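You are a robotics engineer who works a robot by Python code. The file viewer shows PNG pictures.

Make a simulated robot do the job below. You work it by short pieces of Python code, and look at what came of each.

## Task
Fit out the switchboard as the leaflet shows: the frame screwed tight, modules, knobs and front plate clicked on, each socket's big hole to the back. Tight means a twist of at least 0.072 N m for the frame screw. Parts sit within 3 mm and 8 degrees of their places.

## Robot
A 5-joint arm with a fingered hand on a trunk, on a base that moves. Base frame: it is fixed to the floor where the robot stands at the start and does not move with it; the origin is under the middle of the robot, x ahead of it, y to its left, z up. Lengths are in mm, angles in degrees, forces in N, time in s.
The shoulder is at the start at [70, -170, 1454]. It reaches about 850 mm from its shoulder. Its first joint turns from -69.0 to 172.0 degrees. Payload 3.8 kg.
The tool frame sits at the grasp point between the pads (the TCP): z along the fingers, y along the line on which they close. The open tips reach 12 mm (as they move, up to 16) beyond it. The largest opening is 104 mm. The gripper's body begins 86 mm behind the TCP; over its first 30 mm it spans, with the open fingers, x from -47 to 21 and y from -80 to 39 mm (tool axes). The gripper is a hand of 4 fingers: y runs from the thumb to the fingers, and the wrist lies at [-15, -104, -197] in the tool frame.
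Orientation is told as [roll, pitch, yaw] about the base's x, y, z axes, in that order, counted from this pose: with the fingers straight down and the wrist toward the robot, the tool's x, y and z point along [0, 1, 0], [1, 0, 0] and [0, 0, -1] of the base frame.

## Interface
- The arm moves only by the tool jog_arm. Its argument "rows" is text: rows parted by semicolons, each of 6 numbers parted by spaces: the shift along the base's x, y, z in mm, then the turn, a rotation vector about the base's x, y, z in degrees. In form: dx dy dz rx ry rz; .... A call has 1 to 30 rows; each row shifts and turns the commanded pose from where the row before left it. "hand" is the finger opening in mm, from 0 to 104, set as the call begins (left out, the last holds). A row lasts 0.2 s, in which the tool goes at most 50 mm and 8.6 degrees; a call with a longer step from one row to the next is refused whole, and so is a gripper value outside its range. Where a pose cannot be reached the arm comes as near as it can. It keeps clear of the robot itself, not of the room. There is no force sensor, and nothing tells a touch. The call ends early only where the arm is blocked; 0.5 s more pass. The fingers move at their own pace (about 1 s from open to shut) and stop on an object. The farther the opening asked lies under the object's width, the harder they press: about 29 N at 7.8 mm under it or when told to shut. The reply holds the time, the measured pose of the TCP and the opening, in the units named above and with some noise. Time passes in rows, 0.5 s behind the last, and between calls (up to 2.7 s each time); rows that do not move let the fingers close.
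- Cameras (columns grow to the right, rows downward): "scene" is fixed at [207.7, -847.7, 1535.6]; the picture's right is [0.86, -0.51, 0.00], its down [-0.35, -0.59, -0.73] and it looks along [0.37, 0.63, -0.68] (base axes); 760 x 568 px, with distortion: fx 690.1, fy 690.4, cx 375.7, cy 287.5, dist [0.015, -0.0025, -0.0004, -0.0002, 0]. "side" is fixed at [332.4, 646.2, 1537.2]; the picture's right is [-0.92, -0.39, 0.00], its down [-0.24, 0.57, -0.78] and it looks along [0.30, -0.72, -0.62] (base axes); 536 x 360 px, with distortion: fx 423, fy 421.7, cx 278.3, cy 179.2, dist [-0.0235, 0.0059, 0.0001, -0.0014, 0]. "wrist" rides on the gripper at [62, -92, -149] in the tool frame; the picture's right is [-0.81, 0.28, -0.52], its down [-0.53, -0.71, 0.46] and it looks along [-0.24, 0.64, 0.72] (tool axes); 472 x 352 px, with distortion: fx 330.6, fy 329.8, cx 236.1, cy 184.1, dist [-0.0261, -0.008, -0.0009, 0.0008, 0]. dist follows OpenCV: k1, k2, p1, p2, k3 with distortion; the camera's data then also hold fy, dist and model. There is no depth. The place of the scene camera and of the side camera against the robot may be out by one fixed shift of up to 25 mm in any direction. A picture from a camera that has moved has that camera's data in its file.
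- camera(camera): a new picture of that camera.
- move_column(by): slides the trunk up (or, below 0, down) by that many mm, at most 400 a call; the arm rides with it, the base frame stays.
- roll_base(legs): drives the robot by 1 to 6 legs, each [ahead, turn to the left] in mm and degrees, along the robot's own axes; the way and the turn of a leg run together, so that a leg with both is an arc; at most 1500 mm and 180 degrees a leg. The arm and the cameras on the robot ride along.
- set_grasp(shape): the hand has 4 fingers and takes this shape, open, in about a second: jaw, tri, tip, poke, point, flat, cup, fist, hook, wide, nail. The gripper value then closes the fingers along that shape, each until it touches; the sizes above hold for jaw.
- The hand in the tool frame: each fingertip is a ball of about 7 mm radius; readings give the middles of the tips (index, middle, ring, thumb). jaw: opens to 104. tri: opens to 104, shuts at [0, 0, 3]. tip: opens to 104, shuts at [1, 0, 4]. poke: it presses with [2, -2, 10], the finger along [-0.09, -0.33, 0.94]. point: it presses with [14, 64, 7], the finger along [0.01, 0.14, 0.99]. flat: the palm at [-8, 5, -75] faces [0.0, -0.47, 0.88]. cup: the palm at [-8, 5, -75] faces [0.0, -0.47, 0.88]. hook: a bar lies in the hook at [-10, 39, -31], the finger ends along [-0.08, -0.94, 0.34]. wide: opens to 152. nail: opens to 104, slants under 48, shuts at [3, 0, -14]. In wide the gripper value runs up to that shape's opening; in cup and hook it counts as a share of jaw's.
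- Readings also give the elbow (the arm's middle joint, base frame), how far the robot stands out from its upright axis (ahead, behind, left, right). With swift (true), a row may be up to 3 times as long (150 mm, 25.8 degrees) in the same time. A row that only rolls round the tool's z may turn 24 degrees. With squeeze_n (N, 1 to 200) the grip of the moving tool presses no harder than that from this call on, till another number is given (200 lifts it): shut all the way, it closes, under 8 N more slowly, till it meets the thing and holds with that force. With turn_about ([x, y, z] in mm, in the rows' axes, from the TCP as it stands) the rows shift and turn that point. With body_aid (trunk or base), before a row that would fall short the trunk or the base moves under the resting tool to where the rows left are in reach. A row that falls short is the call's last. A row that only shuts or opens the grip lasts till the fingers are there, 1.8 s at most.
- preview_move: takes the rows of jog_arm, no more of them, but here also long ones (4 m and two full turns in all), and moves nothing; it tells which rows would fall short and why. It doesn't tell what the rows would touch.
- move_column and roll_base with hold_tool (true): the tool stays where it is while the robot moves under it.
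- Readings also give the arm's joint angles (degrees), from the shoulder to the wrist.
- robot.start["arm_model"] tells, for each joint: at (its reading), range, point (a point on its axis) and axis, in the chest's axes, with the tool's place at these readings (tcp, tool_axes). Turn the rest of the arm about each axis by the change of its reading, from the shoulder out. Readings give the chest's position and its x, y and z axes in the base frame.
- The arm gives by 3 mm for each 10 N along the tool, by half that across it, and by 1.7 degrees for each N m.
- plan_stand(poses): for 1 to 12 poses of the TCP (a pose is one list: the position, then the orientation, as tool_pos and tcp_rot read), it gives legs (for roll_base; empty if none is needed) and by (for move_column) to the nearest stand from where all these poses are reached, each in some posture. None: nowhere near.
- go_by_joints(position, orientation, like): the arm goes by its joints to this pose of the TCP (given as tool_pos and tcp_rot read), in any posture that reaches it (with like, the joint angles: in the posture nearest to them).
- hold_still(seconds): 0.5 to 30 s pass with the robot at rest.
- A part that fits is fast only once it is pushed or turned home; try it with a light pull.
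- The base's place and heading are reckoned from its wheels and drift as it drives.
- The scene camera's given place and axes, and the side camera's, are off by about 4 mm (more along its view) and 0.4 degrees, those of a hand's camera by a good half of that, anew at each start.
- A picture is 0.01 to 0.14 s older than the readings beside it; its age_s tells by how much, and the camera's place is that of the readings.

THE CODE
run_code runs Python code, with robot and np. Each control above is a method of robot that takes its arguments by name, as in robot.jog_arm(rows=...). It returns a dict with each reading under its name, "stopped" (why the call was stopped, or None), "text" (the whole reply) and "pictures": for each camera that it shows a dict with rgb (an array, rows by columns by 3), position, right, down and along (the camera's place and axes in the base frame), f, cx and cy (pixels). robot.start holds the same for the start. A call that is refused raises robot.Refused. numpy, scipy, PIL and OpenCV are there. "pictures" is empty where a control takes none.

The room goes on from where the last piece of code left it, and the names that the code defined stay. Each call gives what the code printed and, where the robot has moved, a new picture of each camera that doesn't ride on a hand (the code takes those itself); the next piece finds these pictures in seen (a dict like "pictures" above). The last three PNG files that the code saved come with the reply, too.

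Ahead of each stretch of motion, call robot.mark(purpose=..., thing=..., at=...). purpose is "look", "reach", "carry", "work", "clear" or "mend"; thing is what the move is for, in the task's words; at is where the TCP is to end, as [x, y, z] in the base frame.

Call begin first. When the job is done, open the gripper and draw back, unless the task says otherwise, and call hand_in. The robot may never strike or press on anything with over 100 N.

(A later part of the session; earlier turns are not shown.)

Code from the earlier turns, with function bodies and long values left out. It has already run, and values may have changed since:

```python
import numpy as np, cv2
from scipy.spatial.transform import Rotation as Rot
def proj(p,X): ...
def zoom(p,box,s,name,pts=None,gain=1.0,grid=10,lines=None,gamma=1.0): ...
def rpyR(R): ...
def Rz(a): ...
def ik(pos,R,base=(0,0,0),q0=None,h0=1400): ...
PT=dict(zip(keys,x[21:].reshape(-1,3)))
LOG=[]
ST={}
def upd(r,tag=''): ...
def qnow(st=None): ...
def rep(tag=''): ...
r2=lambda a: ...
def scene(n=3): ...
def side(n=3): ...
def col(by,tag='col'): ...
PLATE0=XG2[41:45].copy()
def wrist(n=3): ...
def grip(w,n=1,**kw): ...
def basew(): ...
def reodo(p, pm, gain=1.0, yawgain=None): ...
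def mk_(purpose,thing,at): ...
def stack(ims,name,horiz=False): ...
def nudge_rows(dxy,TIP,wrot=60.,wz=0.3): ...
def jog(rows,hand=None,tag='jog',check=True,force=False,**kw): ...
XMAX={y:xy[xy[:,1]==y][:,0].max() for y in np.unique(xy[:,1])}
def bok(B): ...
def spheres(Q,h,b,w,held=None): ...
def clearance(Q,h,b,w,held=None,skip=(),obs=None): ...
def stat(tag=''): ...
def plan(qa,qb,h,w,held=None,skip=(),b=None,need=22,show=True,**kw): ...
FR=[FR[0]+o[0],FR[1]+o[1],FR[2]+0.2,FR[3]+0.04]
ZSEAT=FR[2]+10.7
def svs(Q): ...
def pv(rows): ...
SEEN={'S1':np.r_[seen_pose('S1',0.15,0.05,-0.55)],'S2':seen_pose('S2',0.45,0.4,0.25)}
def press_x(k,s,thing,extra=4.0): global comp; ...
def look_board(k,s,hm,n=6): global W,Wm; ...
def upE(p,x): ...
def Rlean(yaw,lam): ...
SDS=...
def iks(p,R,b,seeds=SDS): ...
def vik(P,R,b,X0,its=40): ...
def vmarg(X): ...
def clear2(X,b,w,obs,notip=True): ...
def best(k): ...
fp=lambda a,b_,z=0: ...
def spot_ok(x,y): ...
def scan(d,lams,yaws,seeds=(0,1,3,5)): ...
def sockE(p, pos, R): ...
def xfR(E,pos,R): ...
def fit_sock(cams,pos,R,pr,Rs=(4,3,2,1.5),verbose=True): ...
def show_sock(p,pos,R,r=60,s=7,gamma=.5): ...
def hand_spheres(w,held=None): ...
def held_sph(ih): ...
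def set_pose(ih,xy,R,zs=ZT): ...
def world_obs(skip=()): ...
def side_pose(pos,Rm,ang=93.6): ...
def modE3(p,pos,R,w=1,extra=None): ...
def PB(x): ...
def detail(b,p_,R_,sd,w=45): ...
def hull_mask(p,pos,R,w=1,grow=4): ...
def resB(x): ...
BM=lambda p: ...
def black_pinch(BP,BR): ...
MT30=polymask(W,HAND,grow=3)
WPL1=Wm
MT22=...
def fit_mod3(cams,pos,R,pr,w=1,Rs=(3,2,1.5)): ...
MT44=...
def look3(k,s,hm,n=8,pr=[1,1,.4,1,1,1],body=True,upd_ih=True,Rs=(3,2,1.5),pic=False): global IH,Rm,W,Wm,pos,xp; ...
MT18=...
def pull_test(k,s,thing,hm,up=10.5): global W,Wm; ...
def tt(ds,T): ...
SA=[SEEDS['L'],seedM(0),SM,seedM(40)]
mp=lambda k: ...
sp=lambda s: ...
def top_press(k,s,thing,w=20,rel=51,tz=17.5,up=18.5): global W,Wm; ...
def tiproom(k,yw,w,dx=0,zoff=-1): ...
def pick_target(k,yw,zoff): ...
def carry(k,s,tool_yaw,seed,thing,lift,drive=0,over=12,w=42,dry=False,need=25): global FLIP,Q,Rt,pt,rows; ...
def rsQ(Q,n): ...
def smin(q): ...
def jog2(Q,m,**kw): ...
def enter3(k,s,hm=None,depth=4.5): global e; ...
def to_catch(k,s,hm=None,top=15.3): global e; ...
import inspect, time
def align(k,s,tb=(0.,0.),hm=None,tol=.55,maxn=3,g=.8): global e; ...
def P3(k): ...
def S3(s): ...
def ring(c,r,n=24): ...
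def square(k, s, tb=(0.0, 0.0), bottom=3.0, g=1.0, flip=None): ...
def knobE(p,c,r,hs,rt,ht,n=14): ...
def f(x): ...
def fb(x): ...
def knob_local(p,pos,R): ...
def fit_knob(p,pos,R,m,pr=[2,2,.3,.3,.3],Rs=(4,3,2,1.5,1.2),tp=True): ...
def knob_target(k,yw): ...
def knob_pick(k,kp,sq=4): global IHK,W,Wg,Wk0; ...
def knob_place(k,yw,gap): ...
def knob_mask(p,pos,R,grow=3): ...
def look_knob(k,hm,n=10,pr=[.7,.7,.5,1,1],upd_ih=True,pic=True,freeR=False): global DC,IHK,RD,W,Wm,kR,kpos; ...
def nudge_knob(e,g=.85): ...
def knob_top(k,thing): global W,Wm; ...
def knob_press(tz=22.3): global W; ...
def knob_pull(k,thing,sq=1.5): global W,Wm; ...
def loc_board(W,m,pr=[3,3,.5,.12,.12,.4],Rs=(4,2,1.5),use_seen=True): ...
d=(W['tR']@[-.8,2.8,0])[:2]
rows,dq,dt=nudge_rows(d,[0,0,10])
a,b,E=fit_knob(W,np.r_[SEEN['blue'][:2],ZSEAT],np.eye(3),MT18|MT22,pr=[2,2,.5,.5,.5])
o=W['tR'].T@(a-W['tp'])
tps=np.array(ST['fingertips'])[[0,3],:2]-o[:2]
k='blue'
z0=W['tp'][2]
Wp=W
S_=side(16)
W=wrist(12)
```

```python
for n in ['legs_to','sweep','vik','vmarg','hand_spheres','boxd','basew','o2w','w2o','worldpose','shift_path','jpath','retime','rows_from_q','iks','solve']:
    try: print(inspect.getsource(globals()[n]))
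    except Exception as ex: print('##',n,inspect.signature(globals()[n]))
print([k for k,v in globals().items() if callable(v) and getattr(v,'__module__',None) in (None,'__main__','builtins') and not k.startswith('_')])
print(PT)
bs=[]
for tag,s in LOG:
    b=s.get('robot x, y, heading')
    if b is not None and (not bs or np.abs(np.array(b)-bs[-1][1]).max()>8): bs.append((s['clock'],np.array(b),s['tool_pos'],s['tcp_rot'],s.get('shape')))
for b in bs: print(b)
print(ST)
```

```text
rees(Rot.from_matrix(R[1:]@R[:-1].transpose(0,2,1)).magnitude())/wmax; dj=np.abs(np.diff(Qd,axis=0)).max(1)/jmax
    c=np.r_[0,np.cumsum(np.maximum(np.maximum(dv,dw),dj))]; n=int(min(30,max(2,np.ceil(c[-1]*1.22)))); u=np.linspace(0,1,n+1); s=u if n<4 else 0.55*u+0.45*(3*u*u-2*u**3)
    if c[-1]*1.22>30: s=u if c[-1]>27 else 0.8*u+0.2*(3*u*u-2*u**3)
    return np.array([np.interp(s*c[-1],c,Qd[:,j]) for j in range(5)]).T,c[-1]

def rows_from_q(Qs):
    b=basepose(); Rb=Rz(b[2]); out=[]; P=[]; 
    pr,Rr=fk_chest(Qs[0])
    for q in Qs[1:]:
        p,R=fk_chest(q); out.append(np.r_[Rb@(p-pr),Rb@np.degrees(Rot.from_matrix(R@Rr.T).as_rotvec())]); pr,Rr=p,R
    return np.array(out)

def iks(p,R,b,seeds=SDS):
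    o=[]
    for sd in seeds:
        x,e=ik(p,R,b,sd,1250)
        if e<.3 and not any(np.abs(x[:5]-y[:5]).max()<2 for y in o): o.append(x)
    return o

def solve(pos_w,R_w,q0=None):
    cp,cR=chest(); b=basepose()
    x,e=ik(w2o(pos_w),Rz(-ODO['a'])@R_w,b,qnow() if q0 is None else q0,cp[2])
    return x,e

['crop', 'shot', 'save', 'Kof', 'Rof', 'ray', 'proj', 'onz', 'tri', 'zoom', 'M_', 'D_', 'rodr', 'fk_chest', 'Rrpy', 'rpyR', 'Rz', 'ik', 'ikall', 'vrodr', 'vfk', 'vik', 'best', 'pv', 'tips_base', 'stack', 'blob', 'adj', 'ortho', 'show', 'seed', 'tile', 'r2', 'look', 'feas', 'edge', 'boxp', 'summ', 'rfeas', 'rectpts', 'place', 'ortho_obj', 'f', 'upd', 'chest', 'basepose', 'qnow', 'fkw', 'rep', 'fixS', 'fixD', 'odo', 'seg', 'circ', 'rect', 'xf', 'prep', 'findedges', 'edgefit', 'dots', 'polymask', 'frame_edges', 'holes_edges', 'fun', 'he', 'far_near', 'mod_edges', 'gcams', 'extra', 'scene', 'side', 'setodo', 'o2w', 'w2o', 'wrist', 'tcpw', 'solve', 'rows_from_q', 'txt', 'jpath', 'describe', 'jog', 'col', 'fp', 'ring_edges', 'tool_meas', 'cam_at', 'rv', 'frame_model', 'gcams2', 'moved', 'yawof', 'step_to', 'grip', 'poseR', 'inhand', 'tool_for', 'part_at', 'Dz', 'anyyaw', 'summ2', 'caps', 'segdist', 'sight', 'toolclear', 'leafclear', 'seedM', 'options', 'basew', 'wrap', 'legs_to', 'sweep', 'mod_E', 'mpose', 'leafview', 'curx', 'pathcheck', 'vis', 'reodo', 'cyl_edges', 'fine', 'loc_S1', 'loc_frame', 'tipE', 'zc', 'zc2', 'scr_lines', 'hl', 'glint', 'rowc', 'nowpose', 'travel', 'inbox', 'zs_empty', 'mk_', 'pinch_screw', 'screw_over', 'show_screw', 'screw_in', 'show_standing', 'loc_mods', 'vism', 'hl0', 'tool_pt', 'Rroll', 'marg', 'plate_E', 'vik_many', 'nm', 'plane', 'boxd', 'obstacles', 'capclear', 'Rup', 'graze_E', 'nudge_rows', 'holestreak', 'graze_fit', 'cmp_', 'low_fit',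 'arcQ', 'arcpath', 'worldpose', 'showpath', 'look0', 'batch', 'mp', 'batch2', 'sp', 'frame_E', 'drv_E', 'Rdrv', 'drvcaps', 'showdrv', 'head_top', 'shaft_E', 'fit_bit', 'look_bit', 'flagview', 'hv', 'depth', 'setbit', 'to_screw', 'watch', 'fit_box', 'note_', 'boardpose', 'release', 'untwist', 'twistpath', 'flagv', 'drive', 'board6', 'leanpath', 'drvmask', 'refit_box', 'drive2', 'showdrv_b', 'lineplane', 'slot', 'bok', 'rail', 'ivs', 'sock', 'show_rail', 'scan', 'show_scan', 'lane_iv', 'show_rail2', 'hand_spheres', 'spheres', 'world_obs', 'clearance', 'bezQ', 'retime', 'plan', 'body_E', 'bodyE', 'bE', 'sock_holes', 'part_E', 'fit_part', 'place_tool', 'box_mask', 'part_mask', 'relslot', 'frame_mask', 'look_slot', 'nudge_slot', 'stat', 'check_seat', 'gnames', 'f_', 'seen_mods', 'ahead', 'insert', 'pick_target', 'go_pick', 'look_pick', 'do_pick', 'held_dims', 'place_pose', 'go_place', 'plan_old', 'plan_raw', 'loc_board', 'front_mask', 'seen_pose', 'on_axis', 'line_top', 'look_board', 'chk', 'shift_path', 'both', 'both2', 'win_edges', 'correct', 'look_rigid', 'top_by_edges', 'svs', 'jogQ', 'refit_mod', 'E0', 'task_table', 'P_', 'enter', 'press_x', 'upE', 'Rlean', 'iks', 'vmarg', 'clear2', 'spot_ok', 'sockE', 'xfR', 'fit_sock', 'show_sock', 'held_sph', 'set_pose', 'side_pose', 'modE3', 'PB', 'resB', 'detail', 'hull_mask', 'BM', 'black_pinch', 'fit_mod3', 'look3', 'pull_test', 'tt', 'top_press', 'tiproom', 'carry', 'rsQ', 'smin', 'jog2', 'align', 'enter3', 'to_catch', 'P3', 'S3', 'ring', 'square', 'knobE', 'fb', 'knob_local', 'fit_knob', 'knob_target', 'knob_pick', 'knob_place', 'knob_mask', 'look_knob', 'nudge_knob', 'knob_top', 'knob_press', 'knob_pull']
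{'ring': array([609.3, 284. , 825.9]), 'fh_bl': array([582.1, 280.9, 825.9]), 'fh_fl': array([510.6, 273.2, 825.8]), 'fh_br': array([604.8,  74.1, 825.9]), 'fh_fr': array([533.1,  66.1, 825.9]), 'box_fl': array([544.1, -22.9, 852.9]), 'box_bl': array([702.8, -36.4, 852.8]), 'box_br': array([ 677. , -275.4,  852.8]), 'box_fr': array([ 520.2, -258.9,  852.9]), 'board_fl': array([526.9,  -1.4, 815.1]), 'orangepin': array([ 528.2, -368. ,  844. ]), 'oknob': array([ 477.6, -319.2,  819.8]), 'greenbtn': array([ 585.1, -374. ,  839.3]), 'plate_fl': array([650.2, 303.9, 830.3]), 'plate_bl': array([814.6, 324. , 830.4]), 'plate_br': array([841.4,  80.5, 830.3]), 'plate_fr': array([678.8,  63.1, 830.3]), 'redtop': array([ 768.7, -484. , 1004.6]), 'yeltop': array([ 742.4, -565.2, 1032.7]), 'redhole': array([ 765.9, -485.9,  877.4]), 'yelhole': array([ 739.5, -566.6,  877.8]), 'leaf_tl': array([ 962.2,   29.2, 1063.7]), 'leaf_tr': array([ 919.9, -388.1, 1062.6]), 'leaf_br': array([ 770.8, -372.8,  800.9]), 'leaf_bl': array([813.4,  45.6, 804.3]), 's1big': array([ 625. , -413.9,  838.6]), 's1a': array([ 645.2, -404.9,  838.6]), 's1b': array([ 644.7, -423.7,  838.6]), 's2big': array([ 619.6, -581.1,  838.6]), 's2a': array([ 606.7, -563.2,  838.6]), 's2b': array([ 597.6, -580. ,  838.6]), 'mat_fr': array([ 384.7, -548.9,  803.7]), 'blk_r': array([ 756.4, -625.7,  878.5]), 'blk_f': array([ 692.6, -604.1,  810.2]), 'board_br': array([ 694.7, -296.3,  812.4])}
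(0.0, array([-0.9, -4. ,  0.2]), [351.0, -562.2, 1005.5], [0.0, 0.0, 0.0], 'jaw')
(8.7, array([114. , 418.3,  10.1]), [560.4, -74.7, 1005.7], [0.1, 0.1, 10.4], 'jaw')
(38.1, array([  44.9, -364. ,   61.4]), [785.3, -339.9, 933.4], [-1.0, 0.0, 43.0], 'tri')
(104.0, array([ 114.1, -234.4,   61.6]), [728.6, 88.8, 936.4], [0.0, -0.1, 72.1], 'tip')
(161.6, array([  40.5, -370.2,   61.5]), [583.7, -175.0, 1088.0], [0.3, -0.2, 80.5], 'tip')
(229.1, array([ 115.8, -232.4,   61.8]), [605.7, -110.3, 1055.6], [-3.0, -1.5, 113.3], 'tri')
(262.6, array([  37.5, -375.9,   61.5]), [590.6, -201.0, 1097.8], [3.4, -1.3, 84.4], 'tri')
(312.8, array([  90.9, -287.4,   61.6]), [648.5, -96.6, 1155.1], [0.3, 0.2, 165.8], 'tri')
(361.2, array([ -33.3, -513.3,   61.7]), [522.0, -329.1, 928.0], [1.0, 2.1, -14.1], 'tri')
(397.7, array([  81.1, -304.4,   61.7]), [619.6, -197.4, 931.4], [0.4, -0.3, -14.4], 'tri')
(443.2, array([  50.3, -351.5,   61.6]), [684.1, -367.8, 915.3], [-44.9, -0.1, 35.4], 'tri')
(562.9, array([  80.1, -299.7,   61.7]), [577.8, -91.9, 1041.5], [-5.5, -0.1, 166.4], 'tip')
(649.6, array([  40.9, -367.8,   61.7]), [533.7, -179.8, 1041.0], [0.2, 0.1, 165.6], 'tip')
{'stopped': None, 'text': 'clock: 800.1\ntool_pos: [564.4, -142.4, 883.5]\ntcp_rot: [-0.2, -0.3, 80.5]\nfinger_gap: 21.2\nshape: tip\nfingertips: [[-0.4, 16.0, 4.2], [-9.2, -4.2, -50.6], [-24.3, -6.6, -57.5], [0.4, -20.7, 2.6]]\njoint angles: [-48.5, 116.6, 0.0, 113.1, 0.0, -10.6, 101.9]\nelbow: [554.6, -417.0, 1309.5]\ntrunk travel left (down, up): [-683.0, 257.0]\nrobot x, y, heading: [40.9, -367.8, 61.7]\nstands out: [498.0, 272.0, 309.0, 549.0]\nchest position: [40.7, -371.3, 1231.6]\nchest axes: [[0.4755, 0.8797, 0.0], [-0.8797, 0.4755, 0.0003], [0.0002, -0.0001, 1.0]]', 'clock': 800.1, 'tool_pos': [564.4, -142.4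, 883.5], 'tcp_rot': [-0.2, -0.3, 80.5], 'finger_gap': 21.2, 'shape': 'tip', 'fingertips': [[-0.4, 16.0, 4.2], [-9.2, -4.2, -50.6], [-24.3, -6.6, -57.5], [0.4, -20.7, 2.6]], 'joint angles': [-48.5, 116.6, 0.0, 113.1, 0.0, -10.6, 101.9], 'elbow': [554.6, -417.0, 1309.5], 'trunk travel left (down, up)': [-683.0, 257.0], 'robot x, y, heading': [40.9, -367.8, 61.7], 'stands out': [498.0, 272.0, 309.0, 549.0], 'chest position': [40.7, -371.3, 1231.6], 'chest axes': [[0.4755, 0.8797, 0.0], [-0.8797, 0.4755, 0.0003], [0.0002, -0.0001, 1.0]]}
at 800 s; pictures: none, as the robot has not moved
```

```python
print(XMAX)
def vikB(p,R,B,sd,its=45):
    B=np.array(B,float); Rb=Rot.from_euler('z',B[:,2:3],degrees=True).as_matrix(); P=np.einsum('nji,nj->ni',Rb,np.array(p)-np.c_[B[:,:2],np.zeros(len(B))]); RT=Rb.transpose(0,2,1)@R
    return vik(P,RT,(0,0,0),np.r_[sd,1250],its=its)
def bestB(p,R,B,seeds):
    m=np.full(len(B),-9.); XX=np.zeros((len(B),6))
    for sd in seeds:
        X,e=vikB(p,R,B,sd); mm=np.where((e<.3)&(X[:,5]>1000)&(X[:,5]<1440),vmarg(X),-9); j=mm>m; m[j]=mm[j]; XX[j]=X[j]
    return m,XX
B=np.array([(x,y,t) for x in range(-60,221,40) for y in range(-400,561,60) for t in range(-10,91,10)],float); B=B[bok(B)]; print(len(B))
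t0=time.time()
PK=np.r_[PLATE0[:2],832]; PL=np.r_[FR[:2],FR[2]+25]
mk,Xk=bestB(PK,Rlean(6.1,0),B,[SA[0],SA[1],SDS[3]]); ml,Xl=bestB(PL,Rlean(FR[3],0),B,[SA[0],SA[1],SDS[3]]); print(time.time()-t0)
both_=np.minimum(mk,ml); o=np.argsort(-both_)[:25]
for j in o: print(B[j],'m%.0f %.0f'%(mk[j],ml[j]),np.round(Xk[j]),np.round(Xl[j]))
d=np.linalg.norm(B[:,:2]-basew()[:2],axis=1); ok=np.where(both_>8)[0]
print('nearest'); 
for j in ok[np.argsort(d[ok])][:12]: print(B[j],'m%.0f %.0f'%(mk[j],ml[j]),np.round(Xk[j]),np.round(Xl[j]))
```

```text
0.0): np.float64(80.0), np.float64(-590.0): np.float64(80.0), np.float64(-580.0): np.float64(80.0), np.float64(-570.0): np.float64(80.0), np.float64(-560.0): np.float64(80.0), np.float64(-550.0): np.float64(80.0), np.float64(-540.0): np.float64(90.0), np.float64(-530.0): np.float64(90.0), np.float64(-520.0): np.float64(90.0), np.float64(-510.0): np.float64(90.0), np.float64(-500.0): np.float64(100.0), np.float64(-490.0): np.float64(100.0), np.float64(-480.0): np.float64(100.0), np.float64(-470.0): np.float64(110.0), np.float64(-460.0): np.float64(110.0), np.float64(-450.0): np.float64(120.0), np.float64(-440.0): np.float64(120.0), np.float64(-430.0): np.float64(130.0), np.float64(-420.0): np.float64(130.0), np.float64(-410.0): np.float64(140.0), np.float64(-400.0): np.float64(150.0), np.float64(-390.0): np.float64(160.0), np.float64(-380.0): np.float64(160.0), np.float64(-370.0): np.float64(170.0), np.float64(-360.0): np.float64(180.0), np.float64(-350.0): np.float64(190.0), np.float64(-340.0): np.float64(190.0), np.float64(-330.0): np.float64(190.0), np.float64(-320.0): np.float64(190.0), np.float64(-310.0): np.float64(190.0), np.float64(-300.0): np.float64(190.0), np.float64(-290.0): np.float64(190.0), np.float64(-280.0): np.float64(190.0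), np.float64(-270.0): np.float64(200.0), np.float64(-260.0): np.float64(200.0), np.float64(-250.0): np.float64(200.0), np.float64(-240.0): np.float64(200.0), np.float64(-230.0): np.float64(200.0), np.float64(-220.0): np.float64(200.0), np.float64(-210.0): np.float64(200.0), np.float64(-200.0): np.float64(200.0), np.float64(-190.0): np.float64(200.0), np.float64(-180.0): np.float64(210.0), np.float64(-170.0): np.float64(210.0), np.float64(-160.0): np.float64(210.0), np.float64(-150.0): np.float64(210.0), np.float64(-140.0): np.float64(210.0), np.float64(-130.0): np.float64(210.0), np.float64(-120.0): np.float64(210.0), np.float64(-110.0): np.float64(210.0), np.float64(-100.0): np.float64(210.0), np.float64(-90.0): np.float64(220.0), np.float64(-80.0): np.float64(220.0), np.float64(-70.0): np.float64(220.0), np.float64(-60.0): np.float64(220.0), np.float64(-50.0): np.float64(220.0), np.float64(-40.0): np.float64(220.0), np.float64(-30.0): np.float64(220.0), np.float64(-20.0): np.float64(220.0), np.float64(-10.0): np.float64(220.0), np.float64(0.0): np.float64(230.0), np.float64(10.0): np.float64(230.0), np.float64(20.0): np.float64(230.0), np.float64(30.0): np.float64(230.0), np.float64(40.0): np.float64(230.0), np.float64(50.0): np.float64(230.0), np.float64(60.0): np.float64(230.0), np.float64(70.0): np.float64(230.0), np.float64(80.0): np.float64(230.0), np.float64(90.0): np.float64(240.0), np.float64(100.0): np.float64(240.0), np.float64(110.0): np.float64(240.0), np.float64(120.0): np.float64(240.0), np.float64(130.0): np.float64(240.0), np.float64(140.0): np.float64(230.0), np.float64(150.0): np.float64(220.0), np.float64(160.0): np.float64(220.0), np.float64(170.0): np.float64(210.0), np.float64(180.0): np.float64(210.0), np.float64(190.0): np.float64(210.0), np.float64(200.0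): np.float64(200.0), np.float64(210.0): np.float64(200.0), np.float64(220.0): np.float64(190.0), np.float64(230.0): np.float64(190.0), np.float64(240.0): np.float64(190.0), np.float64(250.0): np.float64(190.0), np.float64(260.0): np.float64(190.0), np.float64(270.0): np.float64(180.0), np.float64(280.0): np.float64(180.0), np.float64(290.0): np.float64(180.0), np.float64(300.0): np.float64(180.0), np.float64(310.0): np.float64(180.0), np.float64(320.0): np.float64(180.0), np.float64(330.0): np.float64(180.0), np.float64(340.0): np.float64(180.0), np.float64(350.0): np.float64(180.0), np.float64(360.0): np.float64(180.0), np.float64(370.0): np.float64(180.0), np.float64(380.0): np.float64(190.0), np.float64(390.0): np.float64(190.0), np.float64(400.0): np.float64(190.0), np.float64(410.0): np.float64(190.0), np.float64(420.0): np.float64(190.0), np.float64(430.0): np.float64(200.0), np.float64(440.0): np.float64(200.0), np.float64(450.0): np.float64(210.0), np.float64(460.0): np.float64(210.0), np.float64(470.0): np.float64(210.0), np.float64(480.0): np.float64(220.0), np.float64(490.0): np.float64(220.0), np.float64(500.0): np.float64(230.0)}
1364
6.457919597625732
[  60. -100.   60.] m25 26 [  34.   29.   81.  -90.   43. 1159.] [ -40.   49.  103.  -64.  107. 1431.]
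[60. 20. 50.] m46 19 [  21.   25.   76.  -69.   41. 1295.] [ -47.   57.  100.  -50.  108. 1425.]
[ 100. -160.   70.] m31 18 [  25.   33.   79.  -84.   55. 1226.] [ -48.   50.  113.  -74.  121. 1408.]
[ 180. -280.   90.] m40 17 [  17.   37.   65.  -75.   75. 1315.] [ -49.   42.  121.  -91.  133. 1397.]
[ 140. -220.   80.] m35 16 [  20.   36.   74.  -80.   66. 1273.] [ -50.   48.  119.  -84.  128. 1397.]
[220. 500.  30.] m14 20 [ -52.   76.   96.  -20.   95. 1326.] [ -45.   59.   22.   39.   93. 1376.]
[100. 200.  30.] m38 14 [  16.   15.   58.  -41.   24. 1434.] [ -52.   70.   95.  -32.  107. 1395.]
[ 60. 140.  40.] m43 13 [  21.   20.   50.  -40.   32. 1426.] [ -53.   68.   94.  -35.  113. 1406.]
[  60. -100.   70.] m51 12 [  21.   33.   53.  -55.   57. 1366.] [ -54.   54.  101.  -59.  127. 1436.]
[220. 560.  20.] m12 14 [ -54.   92.   95.  -13.  103. 1277.] [ -52.   74.   26.   43.  102. 1277.]
[220. 500.  10.] m12 13 [ -54.  121.  110.  -23.  124. 1198.] [ -53.   81.   58.   18.  101. 1324.]
[220. 560.  10.] m12 11 [ -54.  112.  101.  -14.  115. 1214.] [ -55.   86.   42.   34.  106. 1259.]
[ 60. -40.  60.] m52 11 [  19.   29.   67.  -63.   50. 1331.] [ -55.   60.  104.  -56.  123. 1415.]
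[180. 500.  30.] m11 18 [ -55.   87.   94.  -18.  106. 1297.] [ -48.   64.   26.   36.   99. 1349.]
[ 140. -160.   70.] m17 11 [  25.   33.   93.  -98.   55. 1170.] [ -55.   55.  127.  -84.  128. 1363.]
[180. 500.  10.] m11 11 [ -55.  127.  104.  -17.  131. 1179.] [ -55.   88.   57.   18.  108. 1293.]
[220. 500.  20.] m11 16 [ -55.   99.  106.  -24.  110. 1258.] [ -50.   68.   43.   26.   96. 1363.]
[ 180. -220.   80.] m22 11 [  18.   35.   88.  -93.   67. 1228.] [ -54.   50.  133.  -95.  132. 1346.]
[180. 560.  20.] m11 12 [ -55.  100.   91.   -9.  112. 1250.] [ -54.   80.   26.   44.  108. 1240.]
[220. 560.   0.] m15 11 [ -50.  132.  104.   -9.  127. 1139.] [ -55.   99.   51.   30.  111. 1216.]
[140. 440.  40.] m11 18 [ -55.   83.   91.  -20.  111. 1313.] [ -43.   55.   20.   34.   97. 1400.]
[180. 560.  10.] m12 10 [ -54.  119.   96.   -8.  122. 1188.] [ -56.   92.   40.   36.  112. 1221.]
[180. 440.  40.] m15 10 [ -51.   72.   93.  -23.   99. 1343.] [ -39.   50.   12.   39.   91. 1423.]
[180. 500.  20.] m10 14 [ -56.  107.  101.  -19.  119. 1238.] [ -52.   74.   45.   25.  102. 1332.]
[140. 560.  20.] m10 9 [ -56.  108.   86.   -4.  119. 1223.] [ -57.   86.   22.   48.  115. 1190.]
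nearest
[ 180. -280.   90.] m40 17 [  17.   37.   65.  -75.   75. 1315.] [ -49.   42.  121.  -91.  133. 1397.]
[ 140. -220.   80.] m35 16 [  20.   36.   74.  -80.   66. 1273.] [ -50.   48.  119.  -84.  128. 1397.]
[ 180. -220.   80.] m22 11 [  18.   35.   88.  -93.   67. 1228.] [ -54.   50.  133.  -95.  132. 1346.]
[ 100. -160.   70.] m31 18 [  25.   33.   79.  -84.   55. 1226.] [ -48.   50.  113.  -74.  121. 1408.]
[ 140. -160.   70.] m17 11 [  25.   33.   93.  -98.   55. 1170.] [ -55.   55.  127.  -84.  128. 1363.]
[  60. -100.   60.] m25 26 [  34.   29.   81.  -90.   43. 1159.] [ -40.   49.  103.  -64.  107. 1431.]
[  60. -100.   70.] m51 12 [  21.   33.   53.  -55.   57. 1366.] [ -54.   54.  101.  -59.  127. 1436.]
[ 60. -40.  60.] m52 11 [  19.   29.   67.  -63.   50. 1331.] [ -55.   60.  104.  -56.  123. 1415.]
[60. 20. 50.] m46 19 [  21.   25.   76.  -69.   41. 1295.] [ -47.   57.  100.  -50.  108. 1425.]
[ 60. 140.  40.] m43 13 [  21.   20.   50.  -40.   32. 1426.] [ -53.   68.   94.  -35.  113. 1406.]
[100. 200.  30.] m38 14 [  16.   15.   58.  -41.   24. 1434.] [ -52.   70.   95.  -32.  107. 1395.]
[140. 440.  40.] m11 18 [ -55.   83.   91.  -20.  111. 1313.] [ -43.   55.   20.   34.   97. 1400.]
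at 800 s; pictures: none, as the robot has not moved
```

```python
def arc_end(b,L,T):
    a=np.radians(b[2]+T/2); c=L*(np.sinc(T/360)); return np.array([b[0]+c*np.cos(a),b[1]+c*np.sin(a),b[2]+T])
b0=basew(); C=[(L,T,T2) for L in range(120,361,30) for T in range(-6,41,4) for T2 in (0,)]
C+= [(L,T,T2) for L in range(200,341,35) for T in range(10,51,8) for T2 in (-10,-20,-30,-40)]
B=np.array([arc_end(b0,L,T)+[0,0,T2] for L,T,T2 in C]); okb=B[:,0]<np.interp(B[:,1],list(XMAX),list(XMAX.values()))-10
PK=np.r_[(PLATE0[:2]+(Rz(PLATE0[3])@[0,-17,0])[:2]),831]; PL=fp(0,-17,0)*[1,1,0]+[0,0,FR[2]+26]; print(PK,PL)
mk,Xk=bestB(PK,Rlean(6.1,0),B,[np.array([25,33,79,-84,55.])]); ml,Xl=bestB(PL,Rlean(FR[3],-8),B,[np.array([-48,50,113,-74,121.])]); m0,X0_=bestB(PL-[0,0,8],Rlean(FR[3],0),B,[np.array([-48,50,113,-74,121.])])
sc=np.where(okb,np.minimum(np.minimum(mk,ml),m0),-9)
for j in np.argsort(-sc)[:25]: print(C[j],np.round(B[j]),'m%.0f %.0f %.0f'%(mk[j],ml[j],m0[j]),np.round(Xk[j]),np.round(Xl[j]),np.round(X0_[j,5]))
print('single arcs')
for j in np.argsort(-sc):
    if C[j][2]==0 and sc[j]>5: print(C[j],np.round(B[j]),'m%.0f %.0f %.0f'%(mk[j],ml[j],m0[j]),np.round(Xk[j]),np.round(Xl[j]),np.round(X0_[j,5]))
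```

```text
[748.1 176.2 831. ] [ 595.6 -170.4  879.3]
(235, 42, -40) [  72. -144.   63.] m23 31 24 [  34.   31.   82.  -92.   45. 1150.] [ -35.   44.  105.  -77.   99. 1431.] 1410.0
(200, 18, -10) [ 109. -184.   69.] m21 27 18 [  30.   33.   85.  -94.   52. 1165.] [ -39.   43.  113.  -85.  106. 1411.] 1384.0
(235, 34, -30) [  89. -145.   65.] m29 27 18 [  27.   31.   81.  -86.   50. 1206.] [ -39.   45.  108.  -78.  104. 1425.] 1397.0
(180, 14, 0) [ 108. -205.   75.] m38 26 17 [  22.   34.   71.  -77.   60. 1272.] [ -40.   42.  107.  -82.  111. 1439.] 1403.0
(270, 42, -40) [  77. -110.   63.] m39 25 15 [  22.   30.   75.  -76.   51. 1267.] [ -41.   46.  104.  -72.  104. 1438.] 1402.0
(180, 10, 0) [ 114. -207.   71.] m15 27 21 [  35.   34.   86. -100.   50. 1114.] [ -38.   42.  114.  -88.  106. 1409.] 1384.0
(235, 26, -20) [ 105. -147.   67.] m31 23 12 [  22.   32.   82.  -84.   54. 1236.] [ -43.   46.  112.  -80.  108. 1417.] 1382.0
(210, 10, 0) [ 126. -180.   71.] m28 22 12 [  21.   33.   84.  -87.   58. 1225.] [ -44.   45.  117.  -87.  111. 1405.] 1370.0
(210, 14, 0) [ 119. -177.   75.] m43 19 8 [  16.   34.   72.  -72.   64. 1315.] [ -47.   44.  111.  -81.  116. 1431.] 1384.0
(235, 18, -10) [ 121. -151.   69.] m32 19 7 [  18.   32.   83.  -83.   58. 1255.] [ -47.   47.  116.  -83.  113. 1408.] 1367.0
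(240, 6, 0) [ 146. -155.   67.] m12 18 7 [  26.   32.   98. -103.   52. 1142.] [ -48.   48.  126.  -91.  112. 1370.] 1336.0
(270, 34, -30) [  96. -111.   65.] m40 20 6 [  18.   31.   78.  -75.   55. 1286.] [ -46.   48.  109.  -74.  110. 1426.] 1378.0
(240, 10, 0) [ 138. -152.   71.] m33 15 0 [  14.   33.   85.  -82.   62. 1274.] [ -51.   48.  120.  -85.  117. 1396.] 1347.0
(120, 30, 0) [  70. -256.   91.] m9 -9 -9 [  37.   42.   11.  -37.   63. 1366.] [0. 0. 0. 0. 0. 0.] 0.0
(120, 26, 0) [  74. -257.   87.] m26 -9 -9 [  32.   39.   28.  -48.   63. 1351.] [0. 0. 0. 0. 0. 0.] 0.0
(120, -6, 0) [ 105. -270.   55.] m-9 -9 -9 [0. 0. 0. 0. 0. 0.] [0. 0. 0. 0. 0. 0.] 0.0
(150, 6, 0) [ 107. -237.   67.] m-9 17 24 [0. 0. 0. 0. 0. 0.] [ -28.   41.  118.  -98.   96. 1369.] 1363.0
(150, 2, 0) [ 111. -239.   63.] m-9 8 18 [0. 0. 0. 0. 0. 0.] [ -22.   40.  126. -107.   90. 1322.] 1329.0
(150, 10, 0) [ 102. -234.   71.] m-9 25 28 [0. 0. 0. 0. 0. 0.] [ -32.   41.  111.  -90.  102. 1408.] 1391.0
(150, 14, 0) [  97. -233.   75.] m31 -9 24 [  31.   35.   71.  -84.   56. 1202.] [0. 0. 0. 0. 0. 0.] 1415.0
(150, 26, 0) [  82. -228.   87.] m25 -9 -9 [  27.   38.   27.  -43.   66. 1390.] [0. 0. 0. 0. 0. 0.] 0.0
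(150, 30, 0) [  77. -228.   91.] m6 -9 -9 [  34.   41.    8.  -32.   65. 1399.] [0. 0. 0. 0. 0. 0.] 0.0
(150, 18, 0) [  92. -231.   79.] m47 -9 21 [  25.   36.   57.  -68.   62. 1300.] [0. 0. 0. 0. 0. 0.] 1435.0
(150, 22, 0) [  87. -230.   83.] m41 -9 -9 [  25.   37.   43.  -55.   65. 1356.] [0. 0. 0. 0. 0. 0.] 0.0
(150, 38, 0) [  67. -226.   99.] m-9 -9 -9 [0. 0. 0. 0. 0. 0.] [0. 0. 0. 0. 0. 0.] 0.0
single arcs
(180, 14, 0) [ 108. -205.   75.] m38 26 17 [  22.   34.   71.  -77.   60. 1272.] [ -40.   42.  107.  -82.  111. 1439.] 1403.0
(180, 10, 0) [ 114. -207.   71.] m15 27 21 [  35.   34.   86. -100.   50. 1114.] [ -38.   42.  114.  -88.  106. 1409.] 1384.0
(210, 10, 0) [ 126. -180.   71.] m28 22 12 [  21.   33.   84.  -87.   58. 1225.] [ -44.   45.  117.  -87.  111. 1405.] 1370.0
(210, 14, 0) [ 119. -177.   75.] m43 19 8 [  16.   34.   72.  -72.   64. 1315.] [ -47.   44.  111.  -81.  116. 1431.] 1384.0
(240, 6, 0) [ 146. -155.   67.] m12 18 7 [  26.   32.   98. -103.   52. 1142.] [ -48.   48.  126.  -91.  112. 1370.] 1336.0
at 800 s; pictures: none, as the robot has not moved
```

```python
ARC=(190.,12.); bP=arc_end(basew(),*ARC); print(bP)
xk,e1=ik(PK,Rlean(6.1,0),bP,[25,33,79,-84,55],1250); xl,e2=ik(PL,Rlean(FR[3],-8),bP,[-40,42,107,-82,111],1400); print(xk,e1,xl,e2)
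obs=world_obs(('plate',)); detail(bP,PK,Rlean(6.1,0),xk[:5],40); detail(bP,PL,Rlean(FR[3],-8),xl[:5],26); detail(bP,PL-[0,0,7],Rlean(FR[3],0),xl[:5],10)
hh=xk[5]+55; print('h',hh,ST['chest position'][2])
for t in np.linspace(0,1,6): print(clearance(qnow()[None],hh,arc_end(basew(),ARC[0]*t,ARC[1]*t),104))
Q,rows,viol=plan(qnow(),xk[:5],hh,104,b=bP,need=35,show=2)
P,r,N=spheres(Q,hh,bP,104); print('elbow',np.round(P[::3,-8]))
```

```text
[ 114.9 -196.6   73.3]
[  22.8   33.9   77.4  -82.8   58.6 1241.6] 0.002656439092558329 [ -41.    42.7  111.4  -84.6  110.1 1422.7] 0.0005517133134866443
[ 115. -197.   73.] [  23.   34.   77.  -83.   59. 1242.] 0.0 m32 ['upper 54 blue-shaft', 'fore 66 blue-shaft', 'wrist 80 plate', 'cam 123 plate'] [[0.08, 0.0, -0.36, 0.29, -0.04, 0.94], [0.27, 0.01, 0.14, -0.37, -0.15, -2.63]]
[ 115. -197.   73.] [ -41.   43.  111.  -85.  110. 1423.] 0.0 m25 ['upper 284 driver', 'fore 148 blue-shaft', 'wrist 81 blue-shaft', 'cam 129 yellow'] [[0.14, -0.05, -0.34, 0.24, -0.11, 1.07], [0.17, -0.06, 0.03, -0.15, -0.13, -0.27]]
[ 115. -197.   73.] [ -50.   50.  118.  -79.  125. 1390.] 0.0 m16 ['upper 265 driver', 'fore 142 orange-shaft', 'wrist 74 blue-shaft', 'cam 127 blue-shaft'] [[0.16, -0.1, -0.34, 0.24, -0.16, 1.11], [0.24, -0.15, -0.03, -0.13, -0.23, 0.07]]
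h 1296.5938233368179 1231.6
(array([58.9]), [('tip', 'orange-shaft')])
(array([58.9]), [('tip', 'blue-shaft')])
(array([70.9]), [('tip', 'blue-shaft')])
(array([73.6]), [('tip', 'red')])
(array([94.4]), [('tip', 'box')])
(array([119.]), [('tip', 'rails')])
plan cost 7.6 viol 0.0 rows 16 maxstep 18 mm 7.7 deg 7.7 joint
   0 [580. 135. 950.] tilt 0 [-48. 117. 113. -11. 102.] 119 tip rails
   1 [588. 132. 949.] tilt 3 [-47. 112. 114. -13. 100.] 118 tip rails
   2 [598. 130. 949.] tilt 6 [-45. 107. 114. -15.  98.] 114 tip rails
   4 [620. 124. 946.] tilt 13 [-40.  94. 115. -22.  93.] 105 tip rails
   6 [647. 123. 940.] tilt 19 [-33.  79. 114. -31.  87.] 93 tip rails
   8 [676. 127. 929.] tilt 23 [-23.  63. 112. -41.  80.] 72 tip plate
   10 [704. 139. 913.] tilt 22 [-11.  50. 106. -54.  73.] 52 tip plate
   12 [727. 156. 898.] tilt 15 [  2.  41.  97. -67.  66.] 41 tip plate
   14 [742. 169. 889.] tilt 7 [ 14.  36.  87. -77.  62.] 40 tip plate
   15 [746. 173. 887.] tilt 3 [ 19.  35.  82. -80.  60.] 42 tip plate
   16 [748. 176. 886.] tilt 0 [ 23.  34.  77. -83.  59.] 43 tip plate
elbow [[ 626. -138. 1375.]
 [ 635. -212. 1323.]
 [ 612. -285. 1225.]
 [ 560. -286. 1109.]
 [ 523. -203. 1043.]
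 [ 517. -120. 1043.]]
at 800 s; pictures: none, as the robot has not moved
```

```python
for ARC in ((190.,13.5),(200.,13.),(200.,14.),(185.,14.)):
    bP=arc_end(basew(),*ARC); print(ARC)
    detail(bP,PK,Rlean(6.1,0),xk[:5],40); detail(bP,PL,Rlean(FR[3],-8),xl[:5],26); detail(bP,PL-[0,0,7],Rlean(FR[3],0),xl[:5],10)
```

```text
(190.0, 13.5)
[ 113. -196.   75.] [  20.   34.   72.  -77.   61. 1278.] 0.0 m38 ['upper 86 blue-shaft', 'fore 98 blue-shaft', 'wrist 80 plate', 'cam 123 plate'] [[0.11, 0.0, -0.37, 0.28, -0.06, 0.76], [0.21, 0.01, 0.13, -0.3, -0.12, -2.07]]
[ 113. -196.   75.] [ -42.   42.  109.  -82.  112. 1433.] 0.0 m24 ['upper 293 driver', 'fore 148 blue-shaft', 'wrist 81 blue-shaft', 'cam 129 yellow'] [[0.15, -0.05, -0.35, 0.24, -0.11, 1.07], [0.17, -0.06, 0.02, -0.14, -0.13, -0.2]]
[ 113. -196.   75.] [ -52.   51.  116.  -77.  127. 1397.] 0.0 m14 ['upper 274 driver', 'fore 142 orange-shaft', 'wrist 74 blue-shaft', 'cam 127 blue-shaft'] [[0.17, -0.1, -0.34, 0.24, -0.17, 1.12], [0.24, -0.15, -0.04, -0.12, -0.24, 0.15]]
(200.0, 13.0)
[ 117. -187.   74.] [  19.   34.   74.  -77.   62. 1282.] 0.0 m38 ['upper 85 blue-shaft', 'fore 97 blue-shaft', 'wrist 80 plate', 'cam 123 plate'] [[0.11, 0.0, -0.37, 0.28, -0.06, 0.8], [0.21, 0.01, 0.12, -0.29, -0.12, -1.97]]
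[ 117. -187.   74.] [ -44.   43.  111.  -83.  113. 1427.] 0.0 m22 ['upper 291 driver', 'fore 148 blue-shaft', 'wrist 81 blue-shaft', 'cam 129 yellow'] [[0.15, -0.05, -0.35, 0.24, -0.12, 1.09], [0.18, -0.06, 0.02, -0.14, -0.14, -0.17]]
[ 117. -187.   74.] [ -54.   53.  119.  -78.  129. 1389.] 0.0 m12 ['upper 272 driver', 'fore 142 orange-shaft', 'wrist 74 blue-shaft', 'cam 127 blue-shaft'] [[0.17, -0.12, -0.34, 0.24, -0.18, 1.14], [0.26, -0.18, -0.05, -0.11, -0.28, 0.21]]
(200.0, 14.0)
[ 115. -186.   75.] [  18.   34.   71.  -73.   63. 1302.] 0.0 m42 ['upper 104 blue-shaft', 'fore 116 blue-shaft', 'wrist 80 plate', 'cam 123 plate'] [[0.12, 0.0, -0.37, 0.27, -0.07, 0.72], [0.19, 0.0, 0.11, -0.26, -0.1, -1.75]]
[ 115. -186.   75.] [ -44.   43.  109.  -81.  114. 1434.] 0.0 m22 ['upper 297 driver', 'fore 148 blue-shaft', 'wrist 81 blue-shaft', 'cam 129 yellow'] [[0.15, -0.06, -0.35, 0.24, -0.12, 1.09], [0.18, -0.06, 0.01, -0.14, -0.14, -0.13]]
[ 115. -186.   75.] [ -55.   53.  118.  -77.  131. 1392.] 0.0 m11 ['upper 278 driver', 'fore 142 orange-shaft', 'wrist 74 blue-shaft', 'cam 127 blue-shaft'] [[0.18, -0.12, -0.35, 0.24, -0.19, 1.14], [0.27, -0.19, -0.06, -0.11, -0.28, 0.27]]
(185.0, 14.0)
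[ 110. -200.   75.] [  21.   34.   71.  -76.   61. 1280.] 0.0 m39 ['upper 91 blue-shaft', 'fore 103 blue-shaft', 'wrist 80 plate', 'cam 123 plate'] [[0.12, 0.01, -0.37, 0.27, -0.07, 0.71], [0.21, 0.01, 0.13, -0.3, -0.12, -2.05]]
[ 110. -200.   75.] [ -41.   42.  108.  -82.  111. 1438.] 0.0 m25 ['upper 296 driver', 'fore 148 blue-shaft', 'wrist 81 blue-shaft', 'cam 129 yellow'] [[0.15, -0.05, -0.35, 0.24, -0.11, 1.06], [0.17, -0.05, 0.02, -0.14, -0.12, -0.2]]
[ 110. -200.   75.] [ -51.   50.  115.  -77.  126. 1402.] 0.0 m15 ['upper 276 driver', 'fore 142 orange-shaft', 'wrist 74 blue-shaft', 'cam 127 blue-shaft'] [[0.17, -0.1, -0.35, 0.24, -0.16, 1.11], [0.24, -0.14, -0.04, -0.11, -0.23, 0.14]]
at 800 s; pictures: none, as the robot has not moved
```

```python
ARC=(190.,13.5); hh=1278+55.
robot.mark(**mk_('clear','blue knob',np.r_[SEEN['blue'][:2],ZSEAT+60]))
grip(33,1,squeeze_n=8)
col(hh-ST['chest position'][2])
W=wrist(8); Wm=loc_board(W,MT30|MT44); reodo(W,Wm,.8,.3); WB1=Wm
robot.mark(**mk_('reach','front plate',PK))
upd(robot.set_grasp(shape='tri'),'shape')
r=upd(robot.roll_base(legs=[[ARC[0],ARC[1]]]),'base'); print(r['stopped']); rep(); print(basew())
WP1=wrist(12); zoom(WP1,(0,0,472,352),3,'a.png',gamma=.6); zoom(WB1,(0,0,472,352),3,'b.png',gamma=.6)
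```

```text
grip 33 gap 32.1 tips [[-0.3, 22.7, 3.8], [-8.3, -4.3, -47.2], [-25.1, -6.8, -56.2], [-0.3, -25.3, 3.7]] t 801.5
fit (159, 123)
[1.27, -0.28, -0.59, 0.3, 0.02, -0.01] tcp [ 567.1 -143.9  984.5] [-0.1 -0.7 80.2]
None
 t 806.3 tcp [563.5, 154.0, 986.4] [-0.2, -0.4, 94.3] gap 97.4 q [-48.4 116.8 113.2 -10.6 102. ] h 1332.1 base [ 111.5 -195.3   75.4] model err [ 0.6 -0.4 -0.1] [0.01, -0.02, -0.08] 
[ 114.4 -196.2   75.1]
at 809 s; pictures: scene, side, a.png, b.png
```

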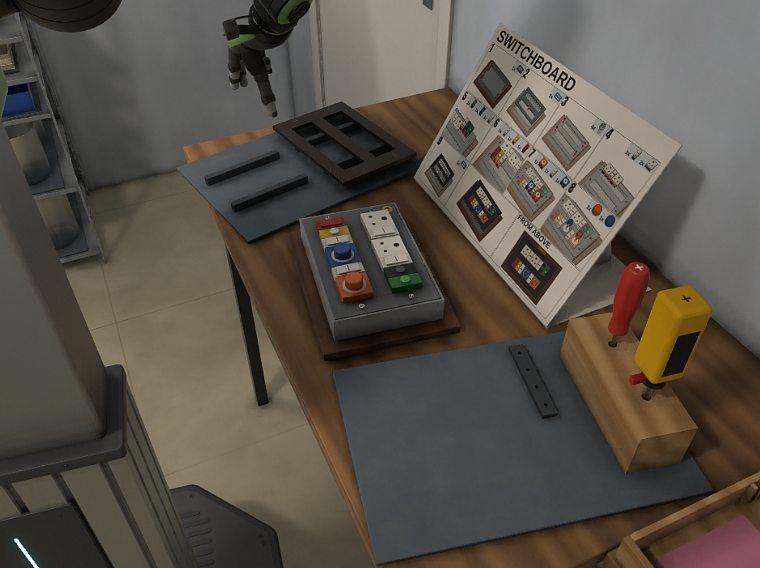

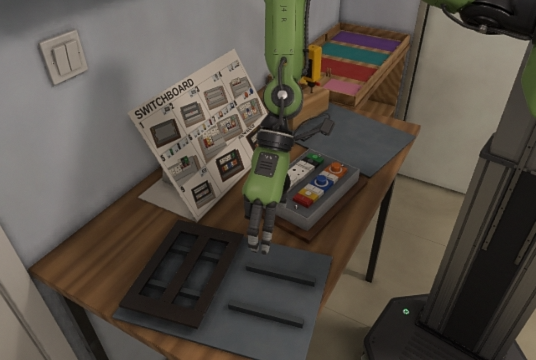

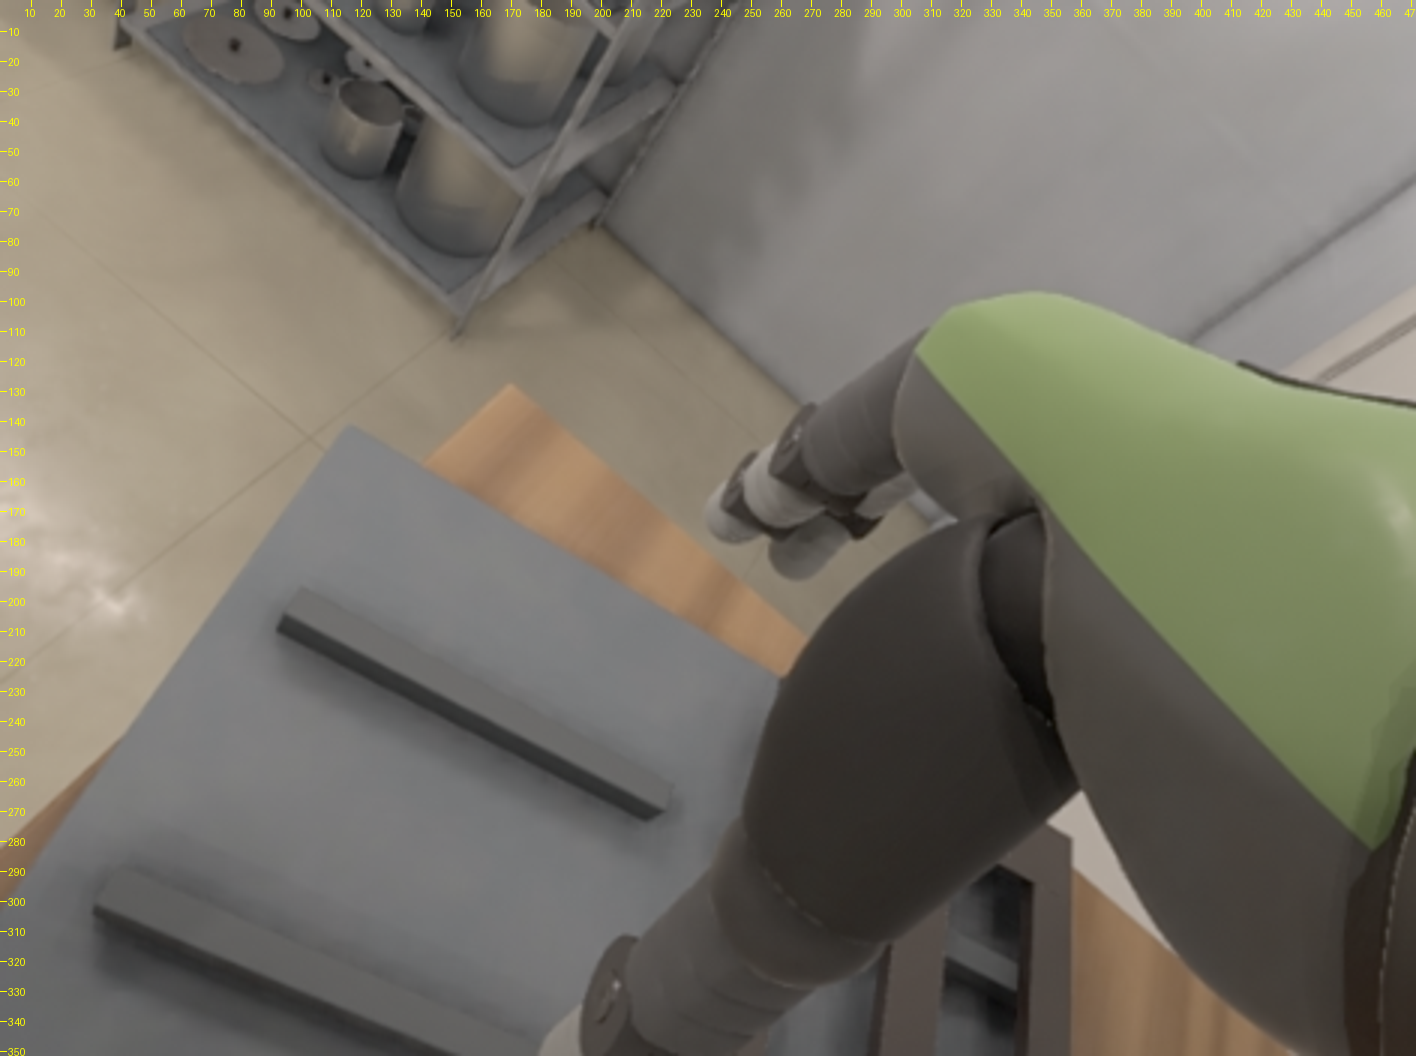

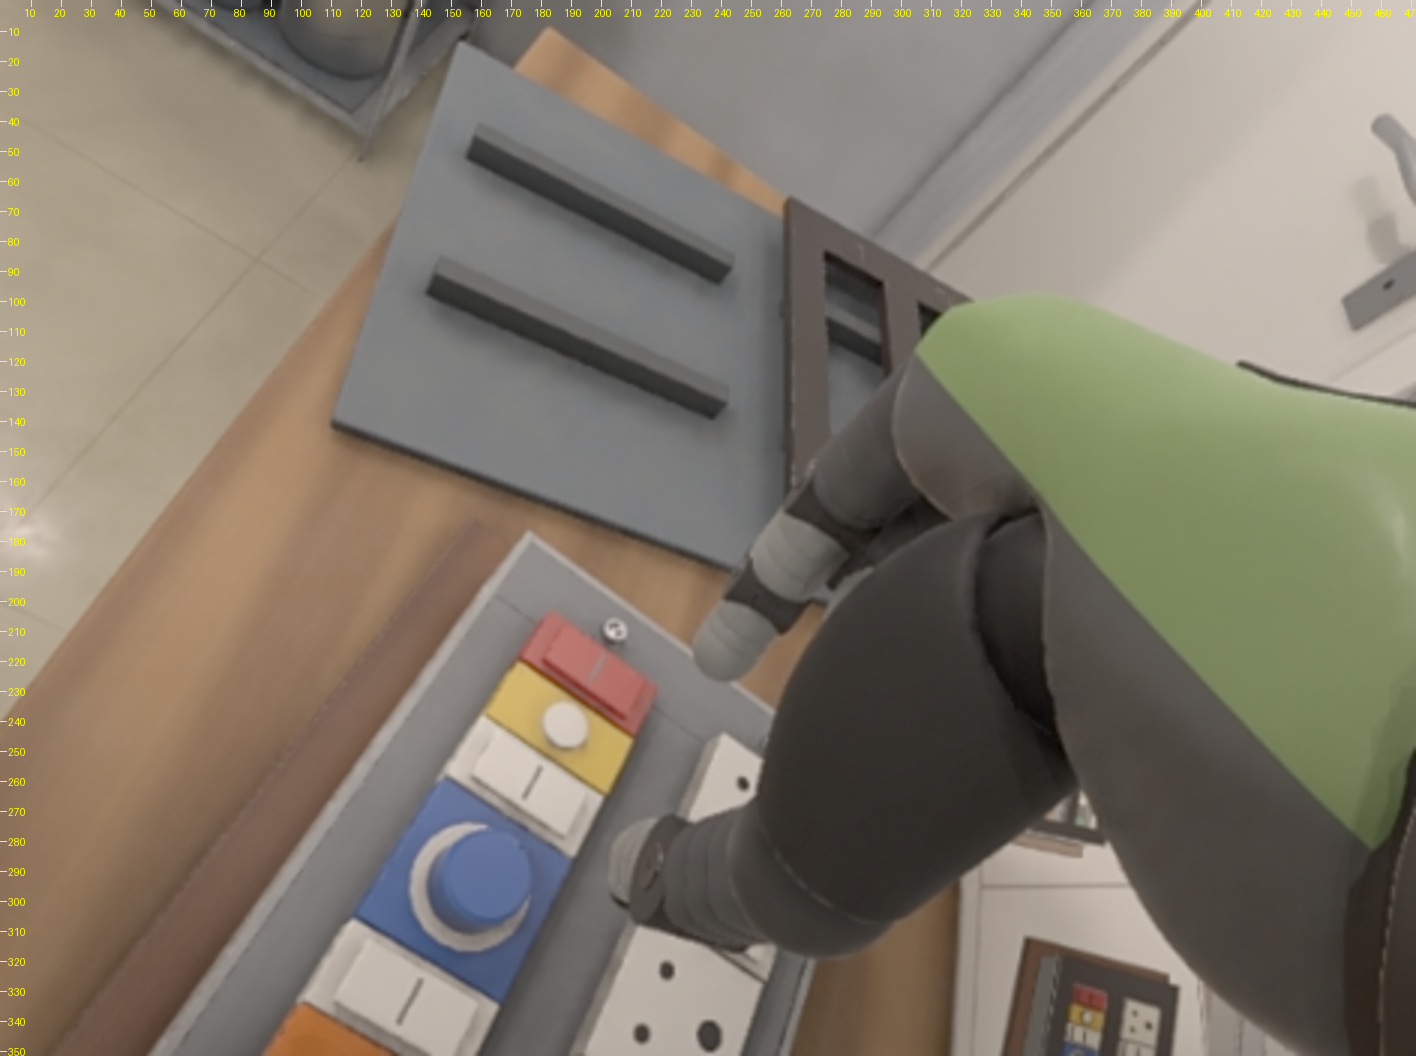

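```python
SC=scene(16); SCB=SC
a=zoom(SC,(290,190,460,350),6,None,gamma=.7); b_=zoom(SC,(490,210,580,300),10.66,None,gamma=.5); stack([a,b_],'a.png',True)
bP=basew(); xk,e1=ik(PK,Rlean(6.1,0),bP,xk[:5],1250); print(xk,e1)
Q,rows,viol=plan(qnow(),xk[:5],ST['chest position'][2],60,need=35,show=2); print(pv(rows)[:200])
```

```text
[  19.9   34.3   72.3  -76.4   61.6 1281.4] 4.644148480704731e-05
plan cost 7.6 viol 0.0 rows 16 maxstep 20 mm 7.8 deg 7.8 joint
   0 [568. 151. 986.] tilt 0 [-48. 117. 113. -11. 102.] 155 tip rails
   1 [576. 148. 985.] tilt 3 [-47. 112. 113. -12. 100.] 152 tip rails
   2 [587. 144. 983.] tilt 5 [-46. 107. 114. -15.  98.] 149 tip rails
   4 [611. 137. 976.] tilt 12 [-41.  94. 114. -21.  93.] 138 tip rails
   6 [640. 133. 965.] tilt 18 [-34.  78. 113. -29.  87.] 121 tip plate
   8 [671. 136. 948.] tilt 22 [-25.  63. 110. -39.  81.] 96 tip plate
   10 [701. 145. 925.] tilt 21 [-13.  50. 103. -51.  74.] 71 tip plate
   12 [725. 159. 903.] tilt 15 [  0.  41.  93. -62.  69.] 52 tip plate
   14 [741. 171. 889.] tilt 7 [ 12.  37.  82. -71.  64.] 43 tip plate
   15 [746. 174. 885.] tilt 3 [ 16.  35.  77. -74.  63.] 40 tip plate
   16 [748. 176. 882.] tilt 0 [ 20.  34.  72. -76.  62.] 39 tip plate
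every row is in reach
at 816 s; pictures: scene, side, a.png
```

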